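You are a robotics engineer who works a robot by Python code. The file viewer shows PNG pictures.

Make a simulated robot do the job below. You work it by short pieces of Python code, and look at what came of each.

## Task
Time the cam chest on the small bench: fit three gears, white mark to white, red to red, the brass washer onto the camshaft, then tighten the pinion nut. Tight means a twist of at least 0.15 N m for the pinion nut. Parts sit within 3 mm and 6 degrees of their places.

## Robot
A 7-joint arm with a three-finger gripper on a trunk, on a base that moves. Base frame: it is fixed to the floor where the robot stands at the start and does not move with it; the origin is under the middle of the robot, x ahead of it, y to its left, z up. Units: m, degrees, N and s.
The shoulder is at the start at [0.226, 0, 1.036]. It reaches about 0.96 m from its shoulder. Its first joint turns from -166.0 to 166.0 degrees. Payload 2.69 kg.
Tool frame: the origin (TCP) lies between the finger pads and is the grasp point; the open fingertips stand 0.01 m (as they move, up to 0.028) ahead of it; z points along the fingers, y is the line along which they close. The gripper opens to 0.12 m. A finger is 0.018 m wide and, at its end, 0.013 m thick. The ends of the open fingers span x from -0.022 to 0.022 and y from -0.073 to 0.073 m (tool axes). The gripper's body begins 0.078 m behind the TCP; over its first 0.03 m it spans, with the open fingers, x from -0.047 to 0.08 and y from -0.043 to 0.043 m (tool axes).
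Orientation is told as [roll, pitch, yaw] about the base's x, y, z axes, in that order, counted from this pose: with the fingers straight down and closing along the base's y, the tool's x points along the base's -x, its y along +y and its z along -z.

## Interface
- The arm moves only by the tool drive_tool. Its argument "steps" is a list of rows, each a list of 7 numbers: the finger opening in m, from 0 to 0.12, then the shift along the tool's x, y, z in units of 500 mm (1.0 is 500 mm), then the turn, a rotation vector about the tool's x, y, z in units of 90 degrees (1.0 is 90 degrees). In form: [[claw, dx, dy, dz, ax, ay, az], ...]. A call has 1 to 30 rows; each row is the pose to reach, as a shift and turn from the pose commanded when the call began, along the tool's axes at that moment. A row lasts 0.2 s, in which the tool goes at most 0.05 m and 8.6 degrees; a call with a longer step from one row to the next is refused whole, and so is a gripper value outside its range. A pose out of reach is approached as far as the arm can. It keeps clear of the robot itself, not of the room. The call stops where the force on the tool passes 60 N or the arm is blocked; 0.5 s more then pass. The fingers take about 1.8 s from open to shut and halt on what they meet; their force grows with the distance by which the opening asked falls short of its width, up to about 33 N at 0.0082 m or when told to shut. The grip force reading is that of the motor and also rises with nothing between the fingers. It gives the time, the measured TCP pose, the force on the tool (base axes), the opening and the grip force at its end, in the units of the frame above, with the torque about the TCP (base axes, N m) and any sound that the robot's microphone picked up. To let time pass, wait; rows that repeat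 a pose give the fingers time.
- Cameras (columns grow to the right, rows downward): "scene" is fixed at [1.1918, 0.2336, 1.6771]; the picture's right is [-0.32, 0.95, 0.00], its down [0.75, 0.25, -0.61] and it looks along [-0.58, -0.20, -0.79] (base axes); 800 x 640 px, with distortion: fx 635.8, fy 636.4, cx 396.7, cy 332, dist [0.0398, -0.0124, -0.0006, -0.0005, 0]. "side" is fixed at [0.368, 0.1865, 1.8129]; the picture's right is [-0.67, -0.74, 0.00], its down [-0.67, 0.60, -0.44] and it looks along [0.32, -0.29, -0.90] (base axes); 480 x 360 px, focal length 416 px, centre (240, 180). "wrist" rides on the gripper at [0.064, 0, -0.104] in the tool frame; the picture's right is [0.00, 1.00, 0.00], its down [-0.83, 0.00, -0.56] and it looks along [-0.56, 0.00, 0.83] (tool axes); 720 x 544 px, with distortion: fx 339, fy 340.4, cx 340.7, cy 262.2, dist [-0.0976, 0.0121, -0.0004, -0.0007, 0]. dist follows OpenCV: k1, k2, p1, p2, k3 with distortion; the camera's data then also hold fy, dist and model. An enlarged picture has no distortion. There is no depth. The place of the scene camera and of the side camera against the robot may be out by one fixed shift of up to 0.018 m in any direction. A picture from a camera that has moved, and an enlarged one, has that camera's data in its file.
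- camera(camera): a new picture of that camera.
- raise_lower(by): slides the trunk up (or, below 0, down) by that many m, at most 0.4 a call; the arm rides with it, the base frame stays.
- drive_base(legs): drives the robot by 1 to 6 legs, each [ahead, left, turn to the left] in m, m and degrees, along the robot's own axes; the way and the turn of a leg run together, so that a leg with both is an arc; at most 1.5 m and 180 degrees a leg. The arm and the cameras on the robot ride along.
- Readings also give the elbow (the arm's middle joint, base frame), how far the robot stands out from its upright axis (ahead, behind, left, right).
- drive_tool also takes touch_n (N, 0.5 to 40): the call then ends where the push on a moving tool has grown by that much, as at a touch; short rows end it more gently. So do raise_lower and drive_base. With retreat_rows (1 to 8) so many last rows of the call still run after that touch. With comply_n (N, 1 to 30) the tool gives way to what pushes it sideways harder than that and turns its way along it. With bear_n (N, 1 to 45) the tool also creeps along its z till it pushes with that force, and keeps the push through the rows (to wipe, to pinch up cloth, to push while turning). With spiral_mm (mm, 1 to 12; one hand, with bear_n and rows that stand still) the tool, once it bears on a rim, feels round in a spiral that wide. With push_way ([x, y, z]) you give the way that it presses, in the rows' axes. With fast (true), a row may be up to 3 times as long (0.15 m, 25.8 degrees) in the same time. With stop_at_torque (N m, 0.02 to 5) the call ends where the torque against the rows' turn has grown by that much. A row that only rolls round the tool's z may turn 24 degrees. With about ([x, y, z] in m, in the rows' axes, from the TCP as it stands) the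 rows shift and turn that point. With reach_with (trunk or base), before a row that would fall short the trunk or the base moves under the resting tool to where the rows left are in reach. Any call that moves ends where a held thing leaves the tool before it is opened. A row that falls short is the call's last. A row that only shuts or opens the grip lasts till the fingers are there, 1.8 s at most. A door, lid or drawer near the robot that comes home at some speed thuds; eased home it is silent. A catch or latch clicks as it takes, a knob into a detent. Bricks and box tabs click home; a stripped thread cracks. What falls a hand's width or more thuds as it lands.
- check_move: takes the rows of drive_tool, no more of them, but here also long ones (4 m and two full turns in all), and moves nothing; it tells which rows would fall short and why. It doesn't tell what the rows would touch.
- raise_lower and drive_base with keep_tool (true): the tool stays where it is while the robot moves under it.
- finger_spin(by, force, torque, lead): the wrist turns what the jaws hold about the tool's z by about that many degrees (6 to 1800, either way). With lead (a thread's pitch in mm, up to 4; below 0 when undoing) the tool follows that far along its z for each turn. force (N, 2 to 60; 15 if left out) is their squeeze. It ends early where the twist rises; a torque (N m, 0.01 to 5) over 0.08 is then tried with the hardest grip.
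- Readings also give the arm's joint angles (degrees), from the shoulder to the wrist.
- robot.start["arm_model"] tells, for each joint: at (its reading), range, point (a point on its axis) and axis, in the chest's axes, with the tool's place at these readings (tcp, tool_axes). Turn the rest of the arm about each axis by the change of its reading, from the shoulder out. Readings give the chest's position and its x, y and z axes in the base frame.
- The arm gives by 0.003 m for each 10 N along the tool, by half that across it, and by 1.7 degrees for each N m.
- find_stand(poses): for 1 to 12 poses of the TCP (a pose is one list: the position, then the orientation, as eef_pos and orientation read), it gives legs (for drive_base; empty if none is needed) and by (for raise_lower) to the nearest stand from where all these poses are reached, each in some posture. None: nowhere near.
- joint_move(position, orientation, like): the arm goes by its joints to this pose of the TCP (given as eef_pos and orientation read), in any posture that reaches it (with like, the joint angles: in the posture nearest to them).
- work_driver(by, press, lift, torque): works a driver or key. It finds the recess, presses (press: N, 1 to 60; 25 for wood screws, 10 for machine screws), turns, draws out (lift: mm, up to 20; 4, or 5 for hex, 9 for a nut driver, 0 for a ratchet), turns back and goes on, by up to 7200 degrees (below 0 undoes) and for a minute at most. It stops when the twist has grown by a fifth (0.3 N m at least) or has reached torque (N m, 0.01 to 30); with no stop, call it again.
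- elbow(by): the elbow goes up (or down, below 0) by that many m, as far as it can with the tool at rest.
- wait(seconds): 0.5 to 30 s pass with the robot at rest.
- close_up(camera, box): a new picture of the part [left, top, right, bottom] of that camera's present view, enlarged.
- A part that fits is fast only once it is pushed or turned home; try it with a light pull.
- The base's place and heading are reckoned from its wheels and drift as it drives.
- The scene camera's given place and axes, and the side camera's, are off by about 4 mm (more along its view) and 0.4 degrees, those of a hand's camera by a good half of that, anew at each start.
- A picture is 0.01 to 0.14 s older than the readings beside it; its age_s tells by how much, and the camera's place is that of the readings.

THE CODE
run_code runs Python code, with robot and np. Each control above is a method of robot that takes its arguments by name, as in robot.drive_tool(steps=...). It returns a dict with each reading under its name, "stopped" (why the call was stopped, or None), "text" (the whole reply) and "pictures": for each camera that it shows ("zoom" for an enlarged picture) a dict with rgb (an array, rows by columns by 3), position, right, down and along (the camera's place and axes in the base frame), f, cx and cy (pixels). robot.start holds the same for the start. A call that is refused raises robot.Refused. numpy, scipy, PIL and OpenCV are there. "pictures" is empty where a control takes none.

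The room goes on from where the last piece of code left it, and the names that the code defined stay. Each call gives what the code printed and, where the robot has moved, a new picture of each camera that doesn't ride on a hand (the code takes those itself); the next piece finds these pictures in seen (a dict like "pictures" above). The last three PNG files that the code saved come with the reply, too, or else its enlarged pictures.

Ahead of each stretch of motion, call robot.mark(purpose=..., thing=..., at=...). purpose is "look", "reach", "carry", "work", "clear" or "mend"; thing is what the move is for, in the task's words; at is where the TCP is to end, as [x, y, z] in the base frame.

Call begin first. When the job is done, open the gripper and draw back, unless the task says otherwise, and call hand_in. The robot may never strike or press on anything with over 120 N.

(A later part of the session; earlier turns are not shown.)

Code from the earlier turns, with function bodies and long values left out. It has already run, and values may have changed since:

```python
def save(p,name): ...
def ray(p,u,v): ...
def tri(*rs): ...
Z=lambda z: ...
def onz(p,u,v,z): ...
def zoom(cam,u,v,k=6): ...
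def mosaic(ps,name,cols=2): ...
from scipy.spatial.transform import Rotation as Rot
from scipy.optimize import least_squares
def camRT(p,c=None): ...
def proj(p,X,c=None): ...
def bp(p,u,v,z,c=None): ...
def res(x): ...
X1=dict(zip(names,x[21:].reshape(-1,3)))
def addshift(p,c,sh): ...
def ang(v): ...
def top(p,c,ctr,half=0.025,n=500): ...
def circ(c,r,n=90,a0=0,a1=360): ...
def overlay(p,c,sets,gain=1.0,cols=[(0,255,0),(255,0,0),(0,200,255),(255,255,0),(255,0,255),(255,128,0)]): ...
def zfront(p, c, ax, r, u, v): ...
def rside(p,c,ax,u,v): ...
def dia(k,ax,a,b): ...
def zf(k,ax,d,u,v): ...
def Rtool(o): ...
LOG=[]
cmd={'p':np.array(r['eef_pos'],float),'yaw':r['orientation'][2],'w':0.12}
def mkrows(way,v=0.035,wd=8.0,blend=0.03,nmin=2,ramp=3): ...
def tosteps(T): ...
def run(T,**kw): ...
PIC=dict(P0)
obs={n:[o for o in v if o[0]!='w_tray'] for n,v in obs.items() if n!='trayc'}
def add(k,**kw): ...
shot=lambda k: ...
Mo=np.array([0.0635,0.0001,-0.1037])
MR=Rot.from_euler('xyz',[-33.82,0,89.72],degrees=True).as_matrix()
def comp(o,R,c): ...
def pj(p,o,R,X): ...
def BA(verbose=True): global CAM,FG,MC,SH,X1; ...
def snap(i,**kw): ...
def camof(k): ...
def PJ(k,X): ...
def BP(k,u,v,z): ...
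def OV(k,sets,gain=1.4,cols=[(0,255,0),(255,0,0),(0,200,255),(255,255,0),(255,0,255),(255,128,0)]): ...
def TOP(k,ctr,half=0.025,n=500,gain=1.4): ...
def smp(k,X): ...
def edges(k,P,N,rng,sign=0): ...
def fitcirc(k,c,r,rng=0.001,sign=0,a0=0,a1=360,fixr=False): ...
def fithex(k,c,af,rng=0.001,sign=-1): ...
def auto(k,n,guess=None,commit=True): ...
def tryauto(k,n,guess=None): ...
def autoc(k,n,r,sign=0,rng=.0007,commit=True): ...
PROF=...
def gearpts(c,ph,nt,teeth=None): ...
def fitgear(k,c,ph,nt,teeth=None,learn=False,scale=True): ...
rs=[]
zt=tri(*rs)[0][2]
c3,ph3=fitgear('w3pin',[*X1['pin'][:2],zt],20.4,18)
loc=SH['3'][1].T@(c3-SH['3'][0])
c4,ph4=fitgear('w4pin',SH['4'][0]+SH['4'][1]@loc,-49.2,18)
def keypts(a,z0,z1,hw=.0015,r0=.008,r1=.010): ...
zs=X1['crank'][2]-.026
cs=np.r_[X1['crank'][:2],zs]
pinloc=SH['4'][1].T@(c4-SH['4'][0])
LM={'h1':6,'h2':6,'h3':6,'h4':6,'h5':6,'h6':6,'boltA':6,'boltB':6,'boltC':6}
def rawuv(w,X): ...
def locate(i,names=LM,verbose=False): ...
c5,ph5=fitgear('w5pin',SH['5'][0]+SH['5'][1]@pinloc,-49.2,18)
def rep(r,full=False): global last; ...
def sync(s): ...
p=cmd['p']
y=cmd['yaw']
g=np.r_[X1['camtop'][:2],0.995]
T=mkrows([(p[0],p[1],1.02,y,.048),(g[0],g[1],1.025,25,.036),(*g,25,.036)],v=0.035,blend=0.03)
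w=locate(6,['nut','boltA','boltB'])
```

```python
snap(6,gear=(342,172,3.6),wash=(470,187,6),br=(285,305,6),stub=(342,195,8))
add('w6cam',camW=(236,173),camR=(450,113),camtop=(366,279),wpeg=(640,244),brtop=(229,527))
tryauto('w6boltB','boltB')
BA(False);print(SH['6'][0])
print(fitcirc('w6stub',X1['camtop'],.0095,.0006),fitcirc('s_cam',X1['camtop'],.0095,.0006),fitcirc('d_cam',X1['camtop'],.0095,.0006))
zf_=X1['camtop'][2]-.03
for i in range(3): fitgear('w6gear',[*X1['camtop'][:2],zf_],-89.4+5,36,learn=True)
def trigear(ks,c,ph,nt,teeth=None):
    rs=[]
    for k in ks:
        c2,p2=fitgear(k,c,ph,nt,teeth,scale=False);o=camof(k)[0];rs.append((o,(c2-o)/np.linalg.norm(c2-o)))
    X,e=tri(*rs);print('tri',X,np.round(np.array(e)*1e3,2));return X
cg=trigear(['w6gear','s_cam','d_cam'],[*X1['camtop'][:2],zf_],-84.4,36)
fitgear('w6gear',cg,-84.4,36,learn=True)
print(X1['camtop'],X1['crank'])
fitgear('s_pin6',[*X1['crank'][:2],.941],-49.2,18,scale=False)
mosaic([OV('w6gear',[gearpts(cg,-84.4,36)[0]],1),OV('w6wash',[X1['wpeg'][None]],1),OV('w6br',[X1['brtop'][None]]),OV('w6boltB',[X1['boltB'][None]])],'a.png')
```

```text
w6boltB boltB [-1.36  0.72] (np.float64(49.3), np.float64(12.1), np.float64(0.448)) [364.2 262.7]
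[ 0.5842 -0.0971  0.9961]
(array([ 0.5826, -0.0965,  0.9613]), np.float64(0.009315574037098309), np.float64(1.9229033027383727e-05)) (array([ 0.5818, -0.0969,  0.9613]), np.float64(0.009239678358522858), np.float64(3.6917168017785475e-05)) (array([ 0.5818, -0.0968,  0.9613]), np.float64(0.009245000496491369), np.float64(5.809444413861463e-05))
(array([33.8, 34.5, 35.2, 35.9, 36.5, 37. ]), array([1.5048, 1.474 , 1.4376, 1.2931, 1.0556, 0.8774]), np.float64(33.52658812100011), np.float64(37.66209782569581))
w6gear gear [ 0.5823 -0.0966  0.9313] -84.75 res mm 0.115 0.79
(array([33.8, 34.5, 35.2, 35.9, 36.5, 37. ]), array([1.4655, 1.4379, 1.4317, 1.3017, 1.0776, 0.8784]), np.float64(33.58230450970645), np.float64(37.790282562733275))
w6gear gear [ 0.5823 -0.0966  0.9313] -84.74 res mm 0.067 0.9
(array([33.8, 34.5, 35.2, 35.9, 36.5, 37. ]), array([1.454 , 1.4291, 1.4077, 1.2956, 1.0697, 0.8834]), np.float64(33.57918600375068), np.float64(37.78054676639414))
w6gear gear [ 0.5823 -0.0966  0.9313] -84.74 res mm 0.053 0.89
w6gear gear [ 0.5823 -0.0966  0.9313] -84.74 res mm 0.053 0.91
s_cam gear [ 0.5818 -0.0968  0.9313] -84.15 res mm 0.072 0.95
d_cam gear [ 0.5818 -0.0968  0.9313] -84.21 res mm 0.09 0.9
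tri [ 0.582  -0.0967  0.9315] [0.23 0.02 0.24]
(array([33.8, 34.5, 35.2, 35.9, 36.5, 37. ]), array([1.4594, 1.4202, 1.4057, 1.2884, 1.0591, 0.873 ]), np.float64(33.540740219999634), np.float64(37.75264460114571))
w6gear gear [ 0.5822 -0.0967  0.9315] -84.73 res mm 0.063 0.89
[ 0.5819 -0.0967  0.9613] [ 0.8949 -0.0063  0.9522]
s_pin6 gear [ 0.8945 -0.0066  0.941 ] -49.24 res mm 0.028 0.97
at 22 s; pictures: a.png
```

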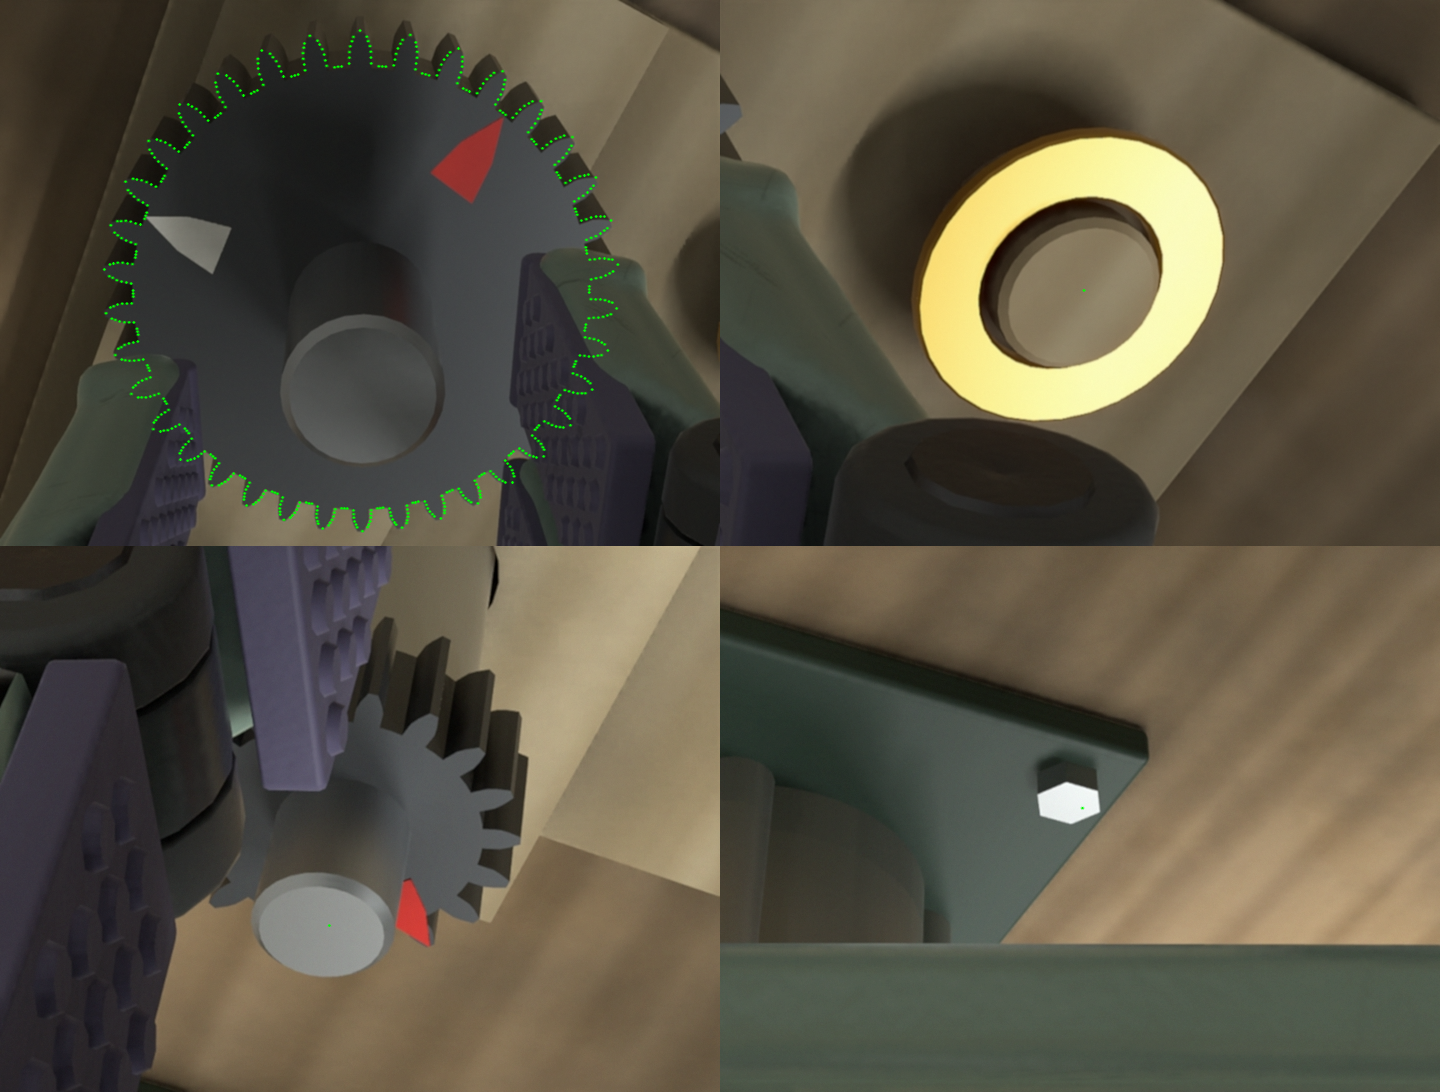

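```python
def seto(k,n,uv): obs[n]=[o for o in obs.get(n,[]) if o[0]!=k]+[(k,*uv)]
def drop(k,n): obs[n]=[o for o in obs[n] if o[0]!=k]
tryauto('w6boltB','boltB',(349,257))
for n in ('camW','camR','camtop','wpeg','brtop'): drop('w6cam',n)
drop('w1tray','brR')
def cobs(k,n,r,guess=None,rng=.0005):
    c=X1[n] if guess is None else BP(k,*guess,X1[n][2]);c2,r_,m=fitcirc(k,c,r,rng);print(k,n,round(r_*1e3,2),round(m*1e3,3));seto(k,n,PJ(k,c2)[0])
seto('w6stub','camtop',PJ('w6stub',fitcirc('w6stub',X1['camtop'],.0095,.0006)[0])[0])
cobs('s_cam','camtop',.0093);cobs('d_cam','camtop',.0093)
cobs('w6br','brtop',.0064,(321,385));cobs('w2br','brtop',.0064,(185,343));cobs('s_br','brtop',.0064,(370,161));cobs('d_br','brtop',.0064,(241.5,123))
seto('w6br','brR',(430,400));seto('w6gear','camW',(147,217));seto('w6gear','camR',(504,118));seto('w6wash','wpeg',(364,292))
X1['wash']=np.r_[X1['wpeg'][:2],X1['wpeg'][2]-.004]
for k in ('w6wash','s_wash','d_wash'): cobs(k,'wash',.0187,rng=.0007)
X1['camg']=cg
for k in ('w6gear','s_cam','d_cam'): seto(k,'camg',PJ(k,fitgear(k,cg,-84.4,36,scale=False)[0])[0])
BA()
cg=X1['camg'];fitgear('w6gear',cg,-84.3,36,learn=True);trigear(['w6gear','s_cam','d_cam'],cg,-84.3,36)
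```

```text
w6boltB boltB [-0.24 -3.19] (np.float64(0.3), np.float64(12.14), np.float64(0.037)) [348.9 257.3]
s_cam camtop 9.24 0.034
d_cam camtop 9.25 0.061
w6br brtop 6.49 0.023
w2br brtop 6.54 0.022
s_br brtop 6.48 0.044
d_br brtop 6.49 0.052
w6wash wash 18.58 0.031
s_wash wash 18.91 0.041
d_wash wash 18.87 0.1
w6gear gear [ 0.5822 -0.0967  0.9315] -84.73 res mm 0.054 0.9
s_cam gear [ 0.582  -0.0967  0.9315] -84.16 res mm 0.065 0.95
d_cam gear [ 0.5817 -0.0967  0.9315] -84.22 res mm 0.088 0.9
cost 19.0529880371684 [(-9, 'd_f2', array([-0.2,  3.2]))]
[[-0.      0.0004  0.0009]
 [ 0.0033 -0.012   0.0055]
 [-0.0001 -0.0003 -0.0005]
 [-0.0007  0.0025 -0.0008]
 [-0.0009 -0.0002 -0.0005]
 [-0.0007  0.0039 -0.0014]
 [-0.0031 -0.0017 -0.0094]] 0.004811727285021025 [ 0.0002  0.0004  0.0001 -0.    ]
[[-0.0002  0.0002 -0.0001 -0.0008 -0.0009 -0.0003]
 [ 0.0002 -0.0002 -0.0001  0.0007  0.0002  0.0002]
 [-0.0003 -0.0002  0.0001  0.0003  0.0001  0.0001]
 [-0.0004  0.0007 -0.0001  0.0001  0.0003 -0.0009]
 [ 0.0006  0.0005  0.001  -0.002   0.002   0.0001]]
camtop [ 0.5819 -0.0965  0.9619]
camW [ 0.5822 -0.1296  0.9322]
camR [ 0.5492 -0.0909  0.9322]
brtop [ 0.6765 -0.0953  0.9479]
brR [ 0.6889 -0.0801  0.9319]
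pinW [0.7137 0.0066 0.8843]
nut [0.6288 0.008  0.8743]
wpeg [ 0.5653 -0.0017  0.8768]
crank [ 0.8949 -0.0064  0.9527]
h1 [ 0.861  -0.0233  0.91  ]
h2 [0.8939 0.0315 0.91  ]
h3 [0.9691 0.0198 0.91  ]
h4 [ 1.0138 -0.0284  0.91  ]
h5 [ 0.9666 -0.0871  0.91  ]
h6 [ 0.8968 -0.0895  0.91  ]
bush [ 0.9303 -0.0473  0.8938]
tube [ 0.9769 -0.0199  0.922 ]
boltA [ 0.8344 -0.1204  0.8631]
boltB [0.8325 0.0382 0.8631]
pin [ 0.6952 -0.0003  0.8842]
boltC [1.0309 0.0404 0.8631]
wash [ 0.5659 -0.0017  0.873 ]
camg [ 0.5819 -0.0964  0.932 ]
tool 1 [0.9539 0.2447 1.1119]
tool 2 [0.6966 0.0032 0.9405]
tool 3 [ 0.6957 -0.0002  0.8969]
tool 4 [ 0.8947 -0.0054  0.9881]
tool 6 [ 0.584  -0.0969  0.9955]
bush->crank 0.05407554617229386 130.8855718093297 bush->tube 0.05407495760657762 30.502975556050007
camW -89.50796168949043 camR 170.4059533521623 brR 50.77506808930934 pinW 20.412933486337863
(array([33.8, 34.5, 35.2, 35.9, 36.5, 37. ]), array([1.4299, 1.432 , 1.3994, 1.236 , 1.0051, 0.7766]), np.float64(33.380658734534904), np.float64(37.55129661090067))
w6gear gear [ 0.5819 -0.0964  0.932 ] -84.35 res mm 0.095 0.89
w6gear gear [ 0.5819 -0.0964  0.932 ] -84.35 res mm 0.037 0.9
s_cam gear [ 0.5819 -0.0964  0.932 ] -84.27 res mm 0.046 0.95
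d_cam gear [ 0.5818 -0.0964  0.932 ] -84.3 res mm 0.077 0.94
tri [ 0.5819 -0.0964  0.9319] [0.07 0.01 0.06]
at 22 s; pictures: none, as the robot has not moved
```

```python
sync('6')
g=np.r_[X1['camg'][:2],.963]-Rtool([0,0,25])@[0,.0004,0]
robot.mark(purpose='reach',thing='cam gear',at=g.tolist())
y=cmd['yaw']
T=mkrows([(g[0],g[1],0.98,y,0.036),(*g,y,0.032)],v=0.012,blend=0.008,ramp=2)
T=np.vstack([T,T[-1],[*g,y,0.012]])
r=run(T)
w=locate(7,['boltB','nut']);snap(7,gear=(342,190,3),wash=(495,190,5))
mosaic([w,PIC['w7gear']],'a.png');PIC['s_cam7']=zoom('scene',330,285,10);save(PIC['s_cam7'],'b.png')
c7,ph7=fitgear('w7gear',cg,-84.3,36);print(SH['7'][1].T@(c7-SH['7'][0]))
fitgear('s_cam7',cg,-84.3,36,scale=False)
```

```text
t: 24.2; eef_pos: [0.581, -0.0987, 0.9625]; orientation: [0.2, -0.1, 25.1]; ft_force: [-0.4, -0.1, -0.1]; mean force: [-0.02, 0.16, 0.01]; wrist_torque: [0.0, 0.01, -0.02]; width: 0.0204; grasp_force: 32.5; joint angles: [-29.5, 110.5, 82.2, 102.7, -111.9, -92.8, -160.9]; joints allow a turn about the tool's z of: [330.0, -10.0]
cmd {'p': array([ 0.582 , -0.0968,  0.963 ]), 'yaw': np.float64(25.081431333048616), 'w': np.float64(0.012)}
shot 7 [] max px None tool [ 0.5806 -0.0977  0.9628] [ 0.27 -0.08 25.12] cmd-tool mm [1.48 0.96 0.21]
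w7gear gear [ 0.5814 -0.0969  0.9321] -84.42 res mm 0.046 0.87
[-0.0011  0.0003  0.0307]
s_cam7 gear [ 0.5819 -0.0965  0.932 ] -84.3 res mm 0.049 0.92
at 24 s; pictures: scene, side, a.png, b.png
```

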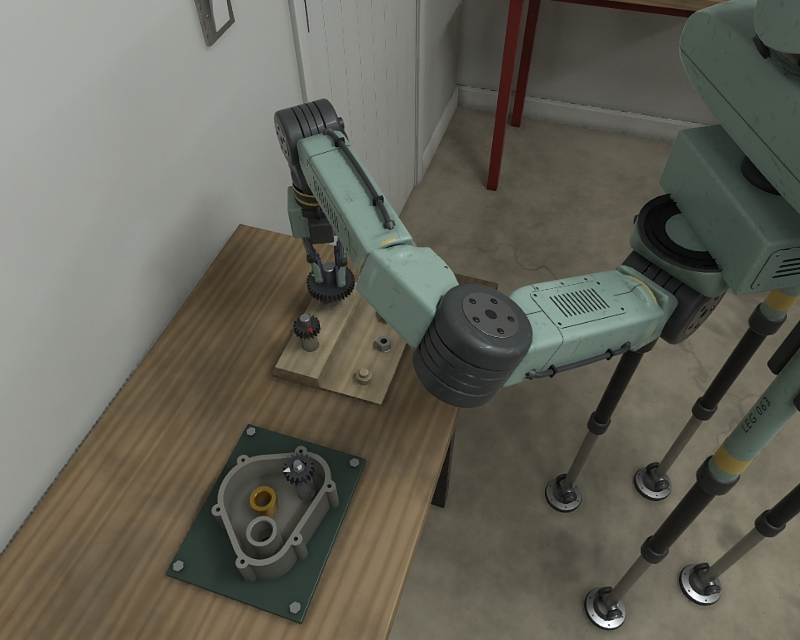

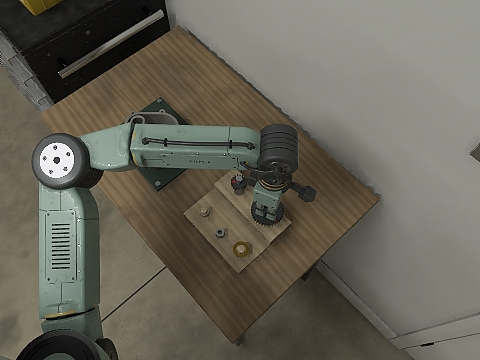

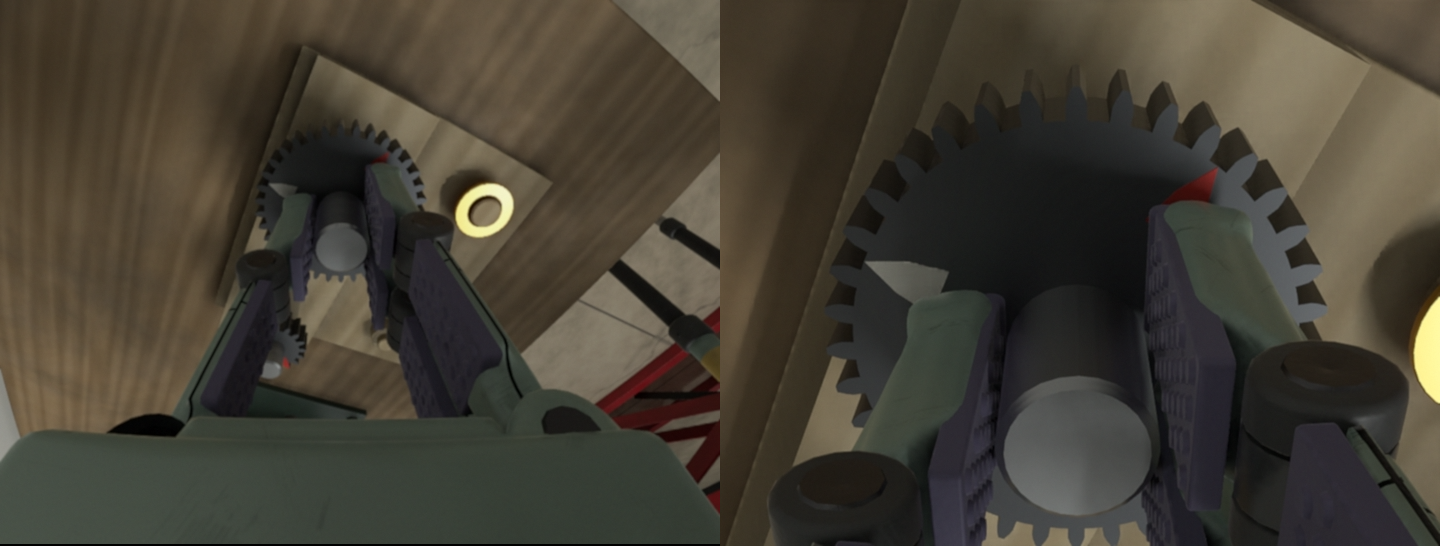

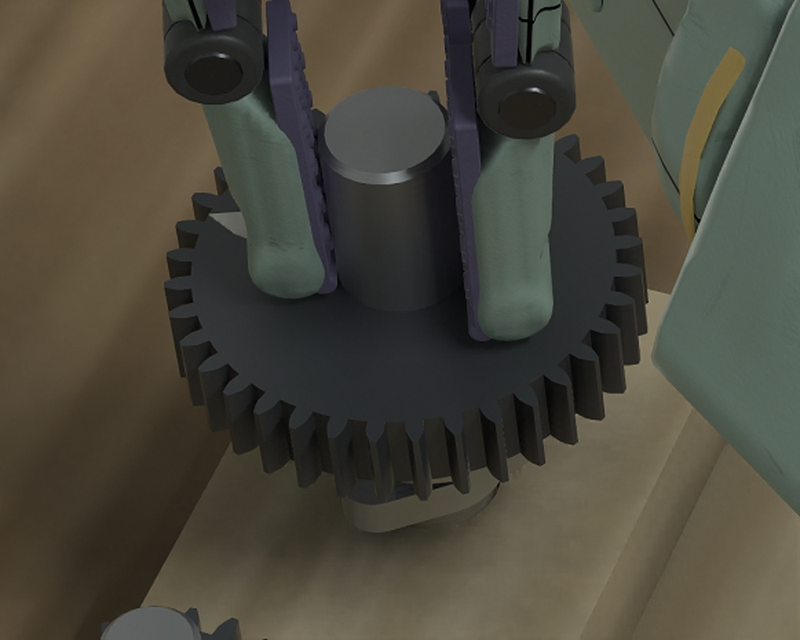

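```python
camloc=SH['7'][1].T@(c7-SH['7'][0])
p=cmd['p'];y=cmd['yaw'];y2=y-139.8;wv=.012
g=np.r_[X1['bush'][:2],1.015]-Rtool([0,0,y2])@[camloc[0],camloc[1],0]
T=mkrows([(p[0],p[1],1.025,y,wv),(p[0]+.03,p[1]+.004,1.08,y-20,wv),(g[0]-.015,g[1]-.003,1.075,y2+12,wv),(g[0],g[1],1.035,y2,wv),(*g,y2,wv)],v=0.025,blend=0.025,ramp=4)
print(len(T),robot.check_move(steps=tosteps(T))['text']);print(T)
```

```text
24 every row is in reach
[[   0.582    -0.0968    0.9692   25.0814    0.012 ]
 [   0.582    -0.0968    0.9816   25.0814    0.012 ]
 [   0.582    -0.0968    1.0002   25.0792    0.012 ]
 [   0.5852   -0.0964    1.0247   22.9999    0.012 ]
 [   0.5944   -0.0951    1.0476   16.8516    0.012 ]
 [   0.607    -0.0934    1.0678    8.9339    0.012 ]
 [   0.6243   -0.091     1.0782    0.9994    0.012 ]
 [   0.6459   -0.0879    1.0794   -6.9352    0.012 ]
 [   0.6682   -0.0847    1.0791  -14.8697    0.012 ]
 [   0.6905   -0.0815    1.0787  -22.8043    0.012 ]
 [   0.7129   -0.0783    1.0783  -30.7388    0.012 ]
 [   0.7352   -0.0751    1.078   -38.6734    0.012 ]
 [   0.7576   -0.0719    1.0776  -46.608     0.012 ]
 [   0.7799   -0.0687    1.0772  -54.5425    0.012 ]
 [   0.8022   -0.0655    1.0769  -62.4771    0.012 ]
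 [   0.8246   -0.0623    1.0765  -70.4116    0.012 ]
 [   0.8469   -0.0591    1.0761  -78.3462    0.012 ]
 [   0.8693   -0.0559    1.0758  -86.2807    0.012 ]
 [   0.8916   -0.0526    1.0754  -94.2153    0.012 ]
 [   0.9115   -0.0497    1.0699 -102.1498    0.012 ]
 [   0.9244   -0.0474    1.0513 -109.7876    0.012 ]
 [   0.9296   -0.0464    1.0335 -113.9352    0.012 ]
 [   0.9305   -0.0462    1.0212 -114.7186    0.012 ]
 [   0.9305   -0.0462    1.015  -114.7186    0.012 ]]
at 24 s; pictures: scene, side
```

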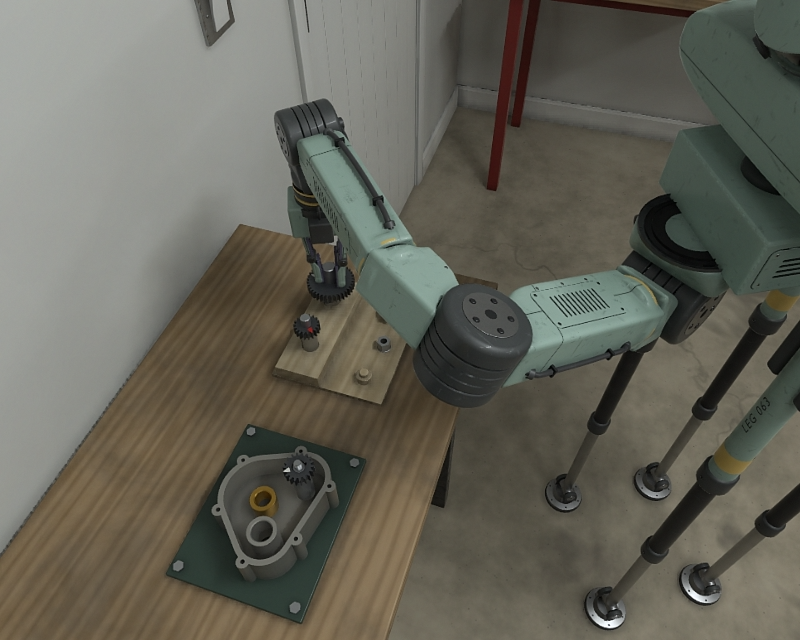

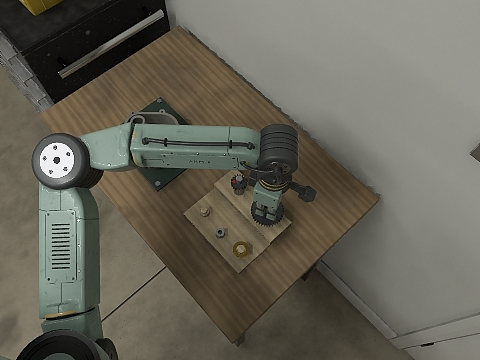

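```python
robot.mark(purpose='carry',thing='cam gear',at=[g[0],g[1],.972])
r=run(T)
w=locate(8);snap(8,gear=(342,190,3),stub=(342,240,8))
PIC['s_cam8']=zoom('scene',258,485,7);PIC['d_cam8']=zoom('side',157,133,7)
c8,ph8=fitgear('w8gear',SH['8'][0]+SH['8'][1]@camloc,135.9,36);print(SH['8'][1].T@(c8-SH['8'][0]),(c8-X1['bush'])*1e3)
mosaic([w,OV('w8gear',[gearpts(c8,ph8,36)[0]])],'a.png');mosaic([PIC['s_cam8'],PIC['d_cam8']],'b.png')
```

```text
t: 29.4; eef_pos: [0.9288, -0.0466, 1.0149]; orientation: [-0.1, 0.0, -114.6]; ft_force: [0.5, -0.3, -7.1]; wrist_torque: [0.03, -0.03, 0.0]; width: 0.0204; grasp_force: 32.4; joint angles: [-52.5, 107.4, 78.5, 75.6, -104.6, -105.0, 27.2]; joints allow a turn about the tool's z of: [140.0, -200.0]
cmd {'p': array([ 0.9305, -0.0462,  1.015 ]), 'yaw': np.float64(-114.7185686669514), 'w': np.float64(0.012)}
shot 8 ['h1', 'h2', 'h3', 'h4', 'boltB'] max px 0.28 tool [ 0.9282 -0.0469  1.0164] [  -0.07    0.05 -114.59] cmd-tool mm [ 2.3   0.66 -1.44]
w8gear gear [ 0.928  -0.0479  0.9859] 135.92 res mm 0.054 0.86
[-0.0011  0.0002  0.0306] [-2.344  -0.622  92.0861]
at 29 s; pictures: scene, side, a.png, b.png
```

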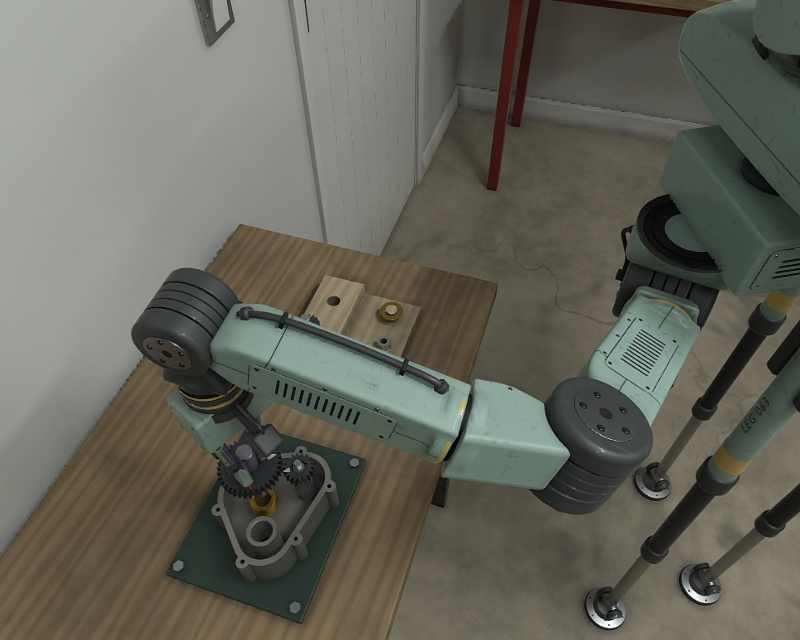

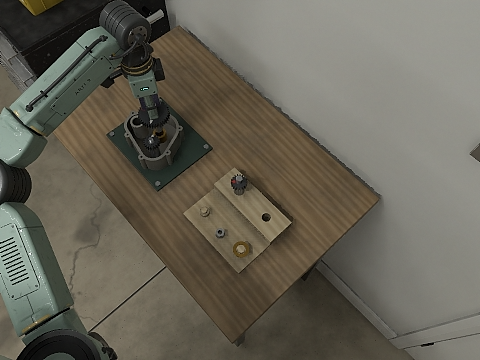

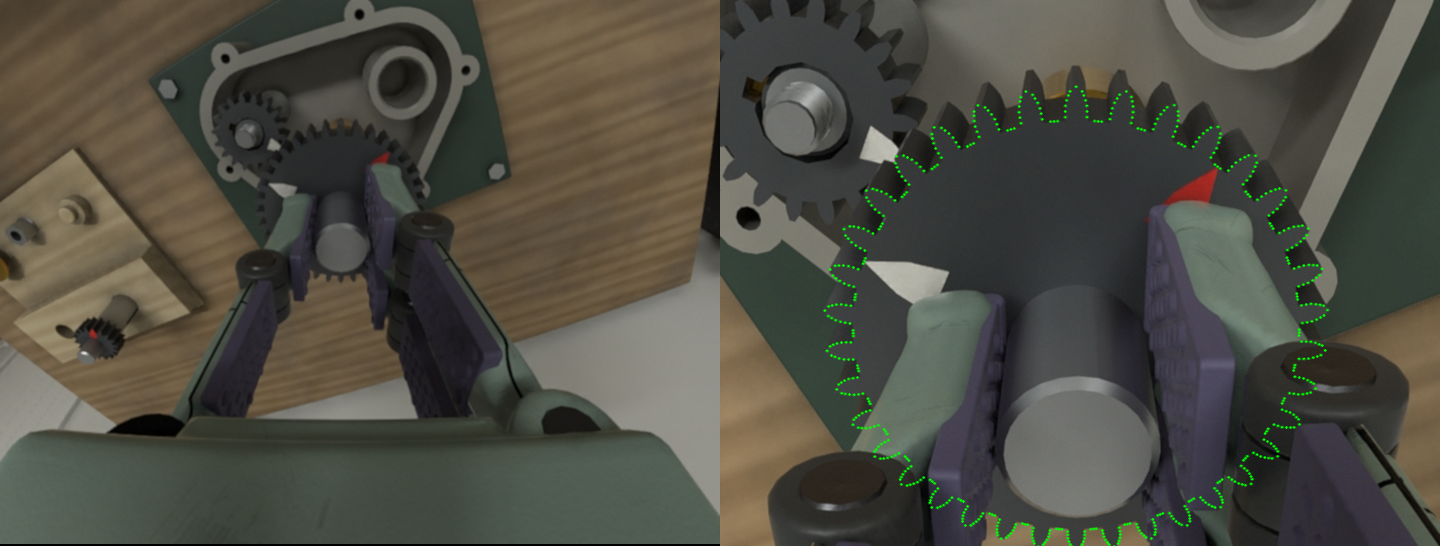

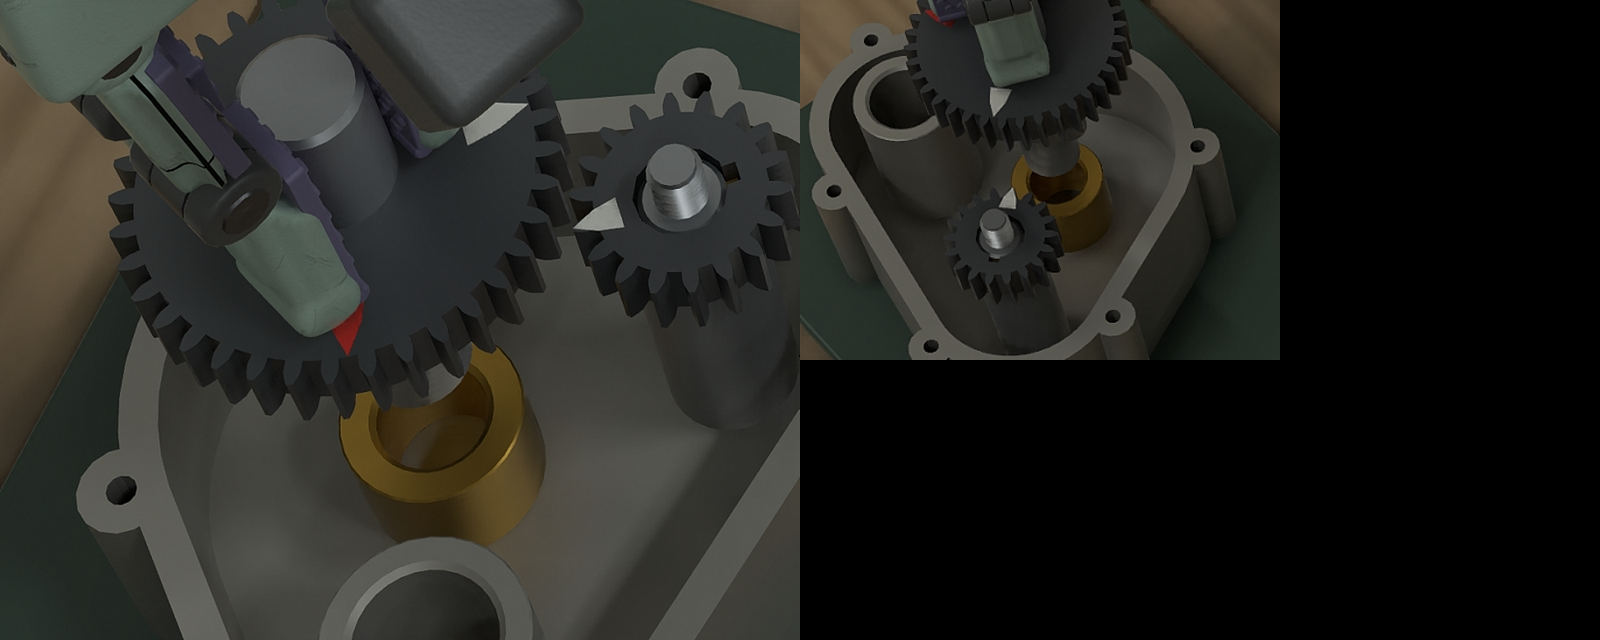

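```python
c8t=trigear(['w8gear','s_cam8','d_cam8'],c8,ph8,36)
snap(8,pin=(252,130,6),tube=(400,82,5))
cp=trigear(['w8pin','s_cam8','d_cam8'],[*X1['crank'][:2],.9413],-49.2,18);print('pinion-crank',(cp-X1['crank'])*1e3)
print(fitcirc('w8tube',X1['tube'],.0139,.0005),X1['tube'],fitcirc('w8pin',X1['crank'],.004,.0004),X1['crank'])
print(fitcirc('w8stub',c8+[0,0,.03],.00925,.0006),fitcirc('s_cam8',c8+[0,0,.03],.00925,.0006))
PIC['s_end']=zoom('scene',262,496,16);PIC['d_end']=zoom('side',159,131,16)
mosaic([OV(k,[circ(c8+[0,0,-.072],.0099,40),circ(X1['bush'],.0102,40)]) for k in ('s_end','d_end')],'a.png')
```

```text
w8gear gear [ 0.928  -0.0479  0.9859] 135.92 res mm 0.054 0.86
s_cam8 gear [ 0.9282 -0.0481  0.9859] 136.01 res mm 0.056 0.82
d_cam8 gear [ 0.928  -0.0479  0.9859] 135.83 res mm 0.079 0.57
tri [ 0.9281 -0.048   0.9858] [0.13 0.17 0.07]
w8pin gear [ 0.8945 -0.0066  0.9413] -49.34 res mm 0.028 0.95
s_cam8 gear [ 0.8944 -0.0069  0.9413] -49.35 res mm 0.042 0.96
d_cam8 gear [ 0.8951 -0.0067  0.9413] -49.42 res mm 0.082 0.86
tri [ 0.8947 -0.0066  0.942 ] [0.03 0.06 0.03]
pinion-crank [ -0.2084  -0.1451 -10.7217]
(array([ 0.9769, -0.0199,  0.922 ]), np.float64(0.013890359637619476), np.float64(2.3108889932143585e-05)) [ 0.9769 -0.0199  0.922 ] (array([ 0.8949, -0.0064,  0.9527]), np.float64(0.004011111344350838), np.float64(3.373310943033392e-05)) [ 0.8949 -0.0064  0.9527]
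(array([ 0.9281, -0.0481,  1.0159]), np.float64(0.009334613081390686), np.float64(7.569072607246756e-05)) (array([ 0.9283, -0.0482,  1.0159]), np.float64(0.009229270788018598), np.float64(3.538585011346462e-05))
at 29 s; pictures: a.png
```

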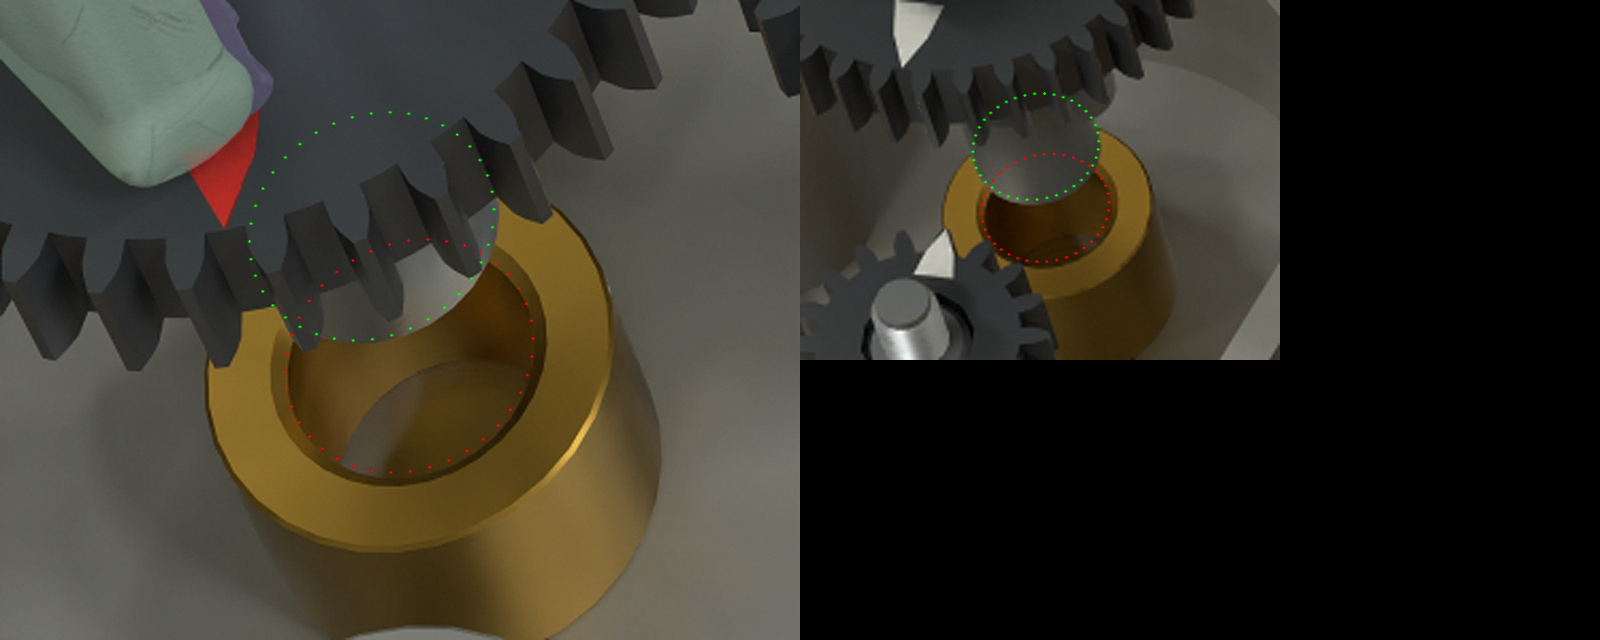

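```python
X1['pinc']=cp;camloc=SH['8'][1].T@(c8-SH['8'][0])
tw=cp+.018*np.array([np.cos(np.radians(-49.35)),np.sin(np.radians(-49.35)),0]);aw=ang(tw-X1['bush']);print(aw)
sync('8');d=X1['bush']-(c8+c8t)/2
p=cmd['p']+[d[0],d[1],0];y=cmd['yaw']+aw-(ph8-5)
robot.mark(purpose='carry',thing='cam gear',at=[p[0],p[1],p[2]-.044])
T=mkrows([(p[0],p[1],p[2]-.009,y,wv),(p[0],p[1],p[2]-.047,y,wv)],v=0.004,blend=0.003,ramp=3)
r=run(T,touch_n=7)
w=locate(9);snap(9,gear=(322,190,2.6),mesh=(268,182,8))
c9,ph9=fitgear('w9gear',SH['9'][0]+SH['9'][1]@camloc,aw+5,36);print(SH['9'][1].T@(c9-SH['9'][0]),(c9-X1['bush'])*1e3)
mosaic([PIC['w9gear'],PIC['w9mesh']],'a.png')
```

```text
131.4037511151217
t: 32.8; eef_pos: [0.9315, -0.0467, 0.9716]; orientation: [0.0, 0.1, -114.0]; ft_force: [-0.1, 0.4, -5.5]; wrist_torque: [0.05, 0.02, -0.03]; width: 0.0204; grasp_force: 32.4; joint angles: [-54.0, 103.9, 80.5, 79.4, -102.1, -101.7, 25.6]; joints allow a turn about the tool's z of: [140.0, -200.0]; stopped in row 14: the force on the tool changed by as much as was asked; the commanded pose now lies on the row's line, as far along as the tool got
cmd {'p': array([ 0.9315, -0.0467,  0.9716]), 'yaw': -114.0, 'w': np.float64(0.012)}
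shot 9 ['h1', 'h2', 'h3', 'h4', 'boltB'] max px 0.33 tool [ 0.931  -0.0451  0.9728] [  -0.05    0.08 -114.03] cmd-tool mm [ 0.47 -1.55 -1.2 ]
w9gear gear [ 0.9308 -0.0462  0.9421] 136.32 res mm 0.082 0.83
[-0.0011  0.0002  0.0307] [ 0.4878  1.0994 48.304 ]
at 33 s; pictures: scene, side, a.png
```

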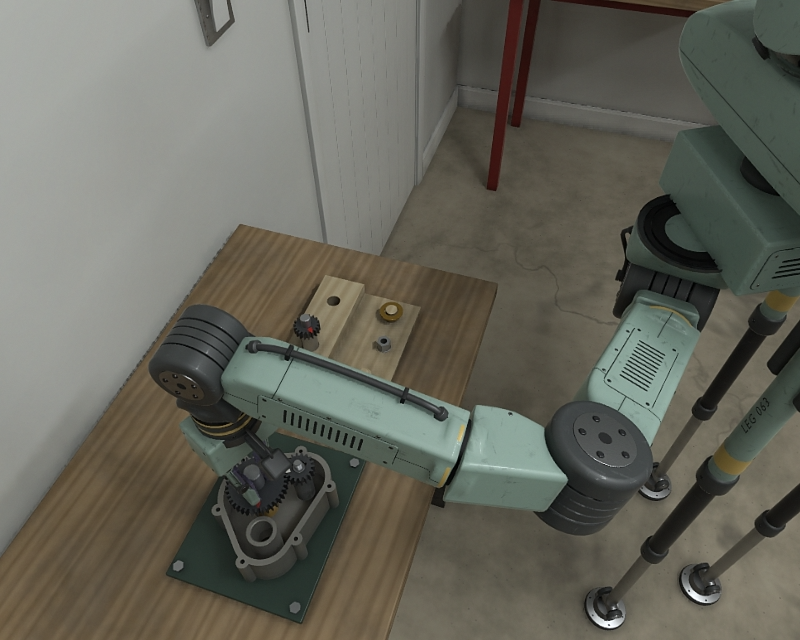

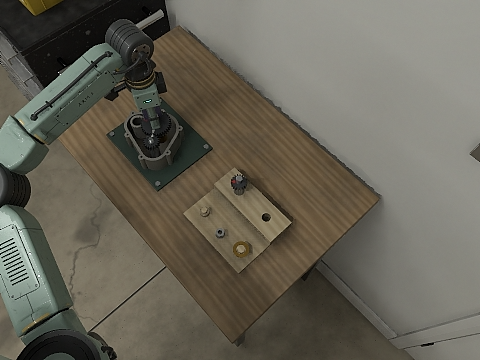

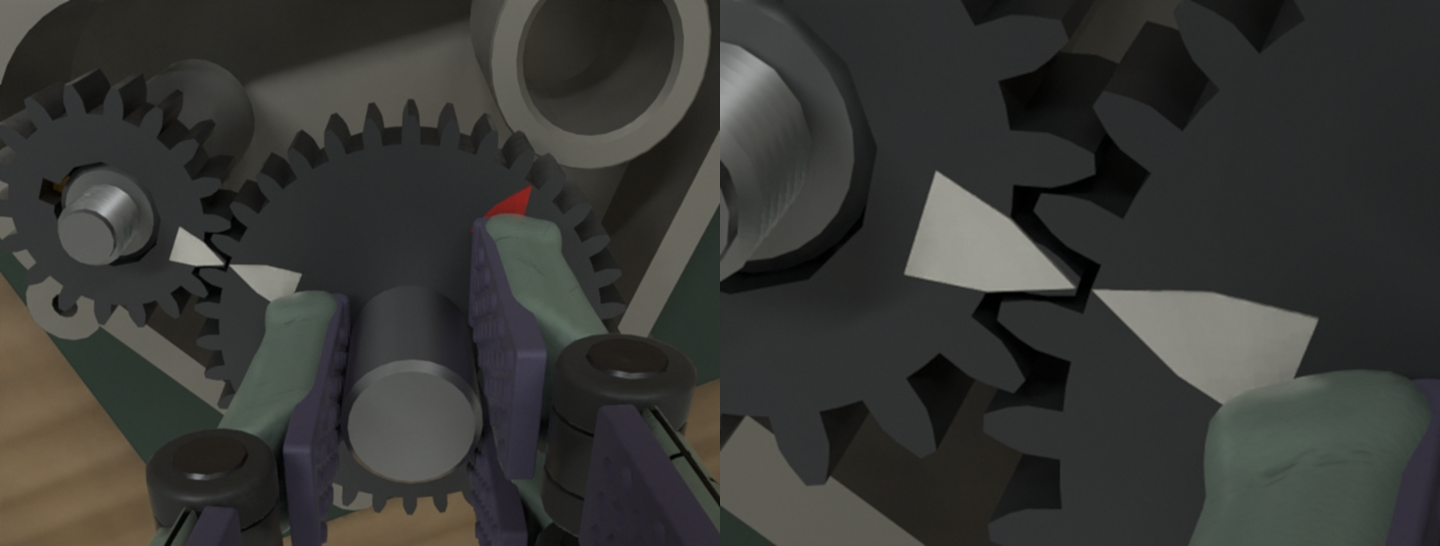

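```python
sync('9');p=cmd['p'];y=cmd['yaw']
robot.mark(purpose='clear',thing='cam gear',at=p.tolist())
r=run([[*p,y,.032]])
g=np.r_[X1['brtop'][:2],0.982]
T=mkrows([(p[0],p[1],1.035,y,.032),(g[0],g[1],1.025,-120,.032),(*g,-120,.032)],v=0.035,blend=0.025)
print(len(T));print(T[:5])
robot.mark(purpose='reach',thing='small gear with the red mark',at=[g[0],g[1],.962])
r=run(T)
w=locate(10,['nut','boltA','boltB','h1','h6']);snap(10,gear=(342,190,5))
PIC['s_cam10']=zoom('scene',270,482,7);PIC['d_cam10']=zoom('side',157,133,7)
cb=np.r_[X1['brtop'][:2],.9319]
c10,ph10=fitgear('w10gear',cb,50.8,18);print(SH['10'][1].T@(c10-SH['10'][0]))
trigear(['s_br','d_br','w2br'],cb,50.8,18)
cc=trigear(['s_cam10','d_cam10'],c9,ph9,36);print((cc-X1['bush'])*1e3)
mosaic([w,OV('w10gear',[gearpts(c10,ph10,18)[0],circ(c10+[0,0,.016],.0065,30)])],'a.png');mosaic([PIC['s_cam10'],PIC['d_cam10']],'b.png')
```

```text
t: 33.4; eef_pos: [0.9316, -0.0469, 0.9717]; orientation: [0.0, 0.1, -114.0]; ft_force: [-0.6, 0.4, -0.4]; mean force: [-0.24, -0.15, -2.01]; wrist_torque: [-0.03, 0.01, 0.01]; width: 0.0321; grasp_force: 0.1; joint angles: [-53.9, 103.8, 80.4, 79.4, -102.1, -101.8, 25.6]; joints allow a turn about the tool's z of: [140.0, -200.0]
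cmd {'p': array([ 0.931 , -0.0451,  0.9728]), 'yaw': np.float64(-114.02764777918416), 'w': np.float64(0.032)}
12
[[   0.931    -0.0451    0.9844 -114.0276    0.032 ]
 [   0.931    -0.0451    1.0075 -114.0276    0.032 ]
 [   0.9144   -0.0484    1.0335 -114.4189    0.032 ]
 [   0.8804   -0.0551    1.033  -115.2157    0.032 ]
 [   0.8464   -0.0618    1.0317 -116.013     0.032 ]]
t: 36.2; eef_pos: [0.6761, -0.0959, 0.981]; orientation: [-0.1, 0.0, -120.3]; ft_force: [-0.1, -0.6, 0.5]; wrist_torque: [0.02, -0.02, 0.01]; width: 0.0321; grasp_force: 0.0; joint angles: [-38.2, 108.4, 79.0, 98.2, -110.0, -97.6, -3.5]; joints allow a turn about the tool's z of: [180.0, -170.0]
cmd {'p': array([ 0.6765, -0.0953,  0.982 ]), 'yaw': np.float64(-120.0), 'w': np.float64(0.032)}
shot 10 ['nut', 'boltA'] max px 0.09 tool [ 0.6761 -0.096   0.9814] [  -0.      0.01 -120.28] cmd-tool mm [0.48 0.68 0.58]
w10gear gear [ 0.6763 -0.0951  0.932 ] 50.62 res mm 0.023 0.95
[ 0.0009 -0.0003  0.0494]
s_br gear [ 0.6766 -0.0952  0.9319] 50.68 res mm 0.039 0.96
d_br gear [ 0.6765 -0.0953  0.9319] 50.68 res mm 0.055 0.94
w2br gear [ 0.6765 -0.0953  0.9319] 50.69 res mm 0.03 0.96
tri [ 0.6765 -0.0953  0.9318] [0.06 0.04 0.04]
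s_cam10 gear [ 0.9302 -0.0475  0.9421] 136.23 res mm 0.034 0.97
d_cam10 gear [ 0.9304 -0.0464  0.9421] 136.59 res mm 0.118 0.59
tri [ 0.9303 -0.0468  0.9425] [0.52 0.52]
[-0.012   0.4702 48.6661]
at 36 s; pictures: scene, side, a.png, b.png
```

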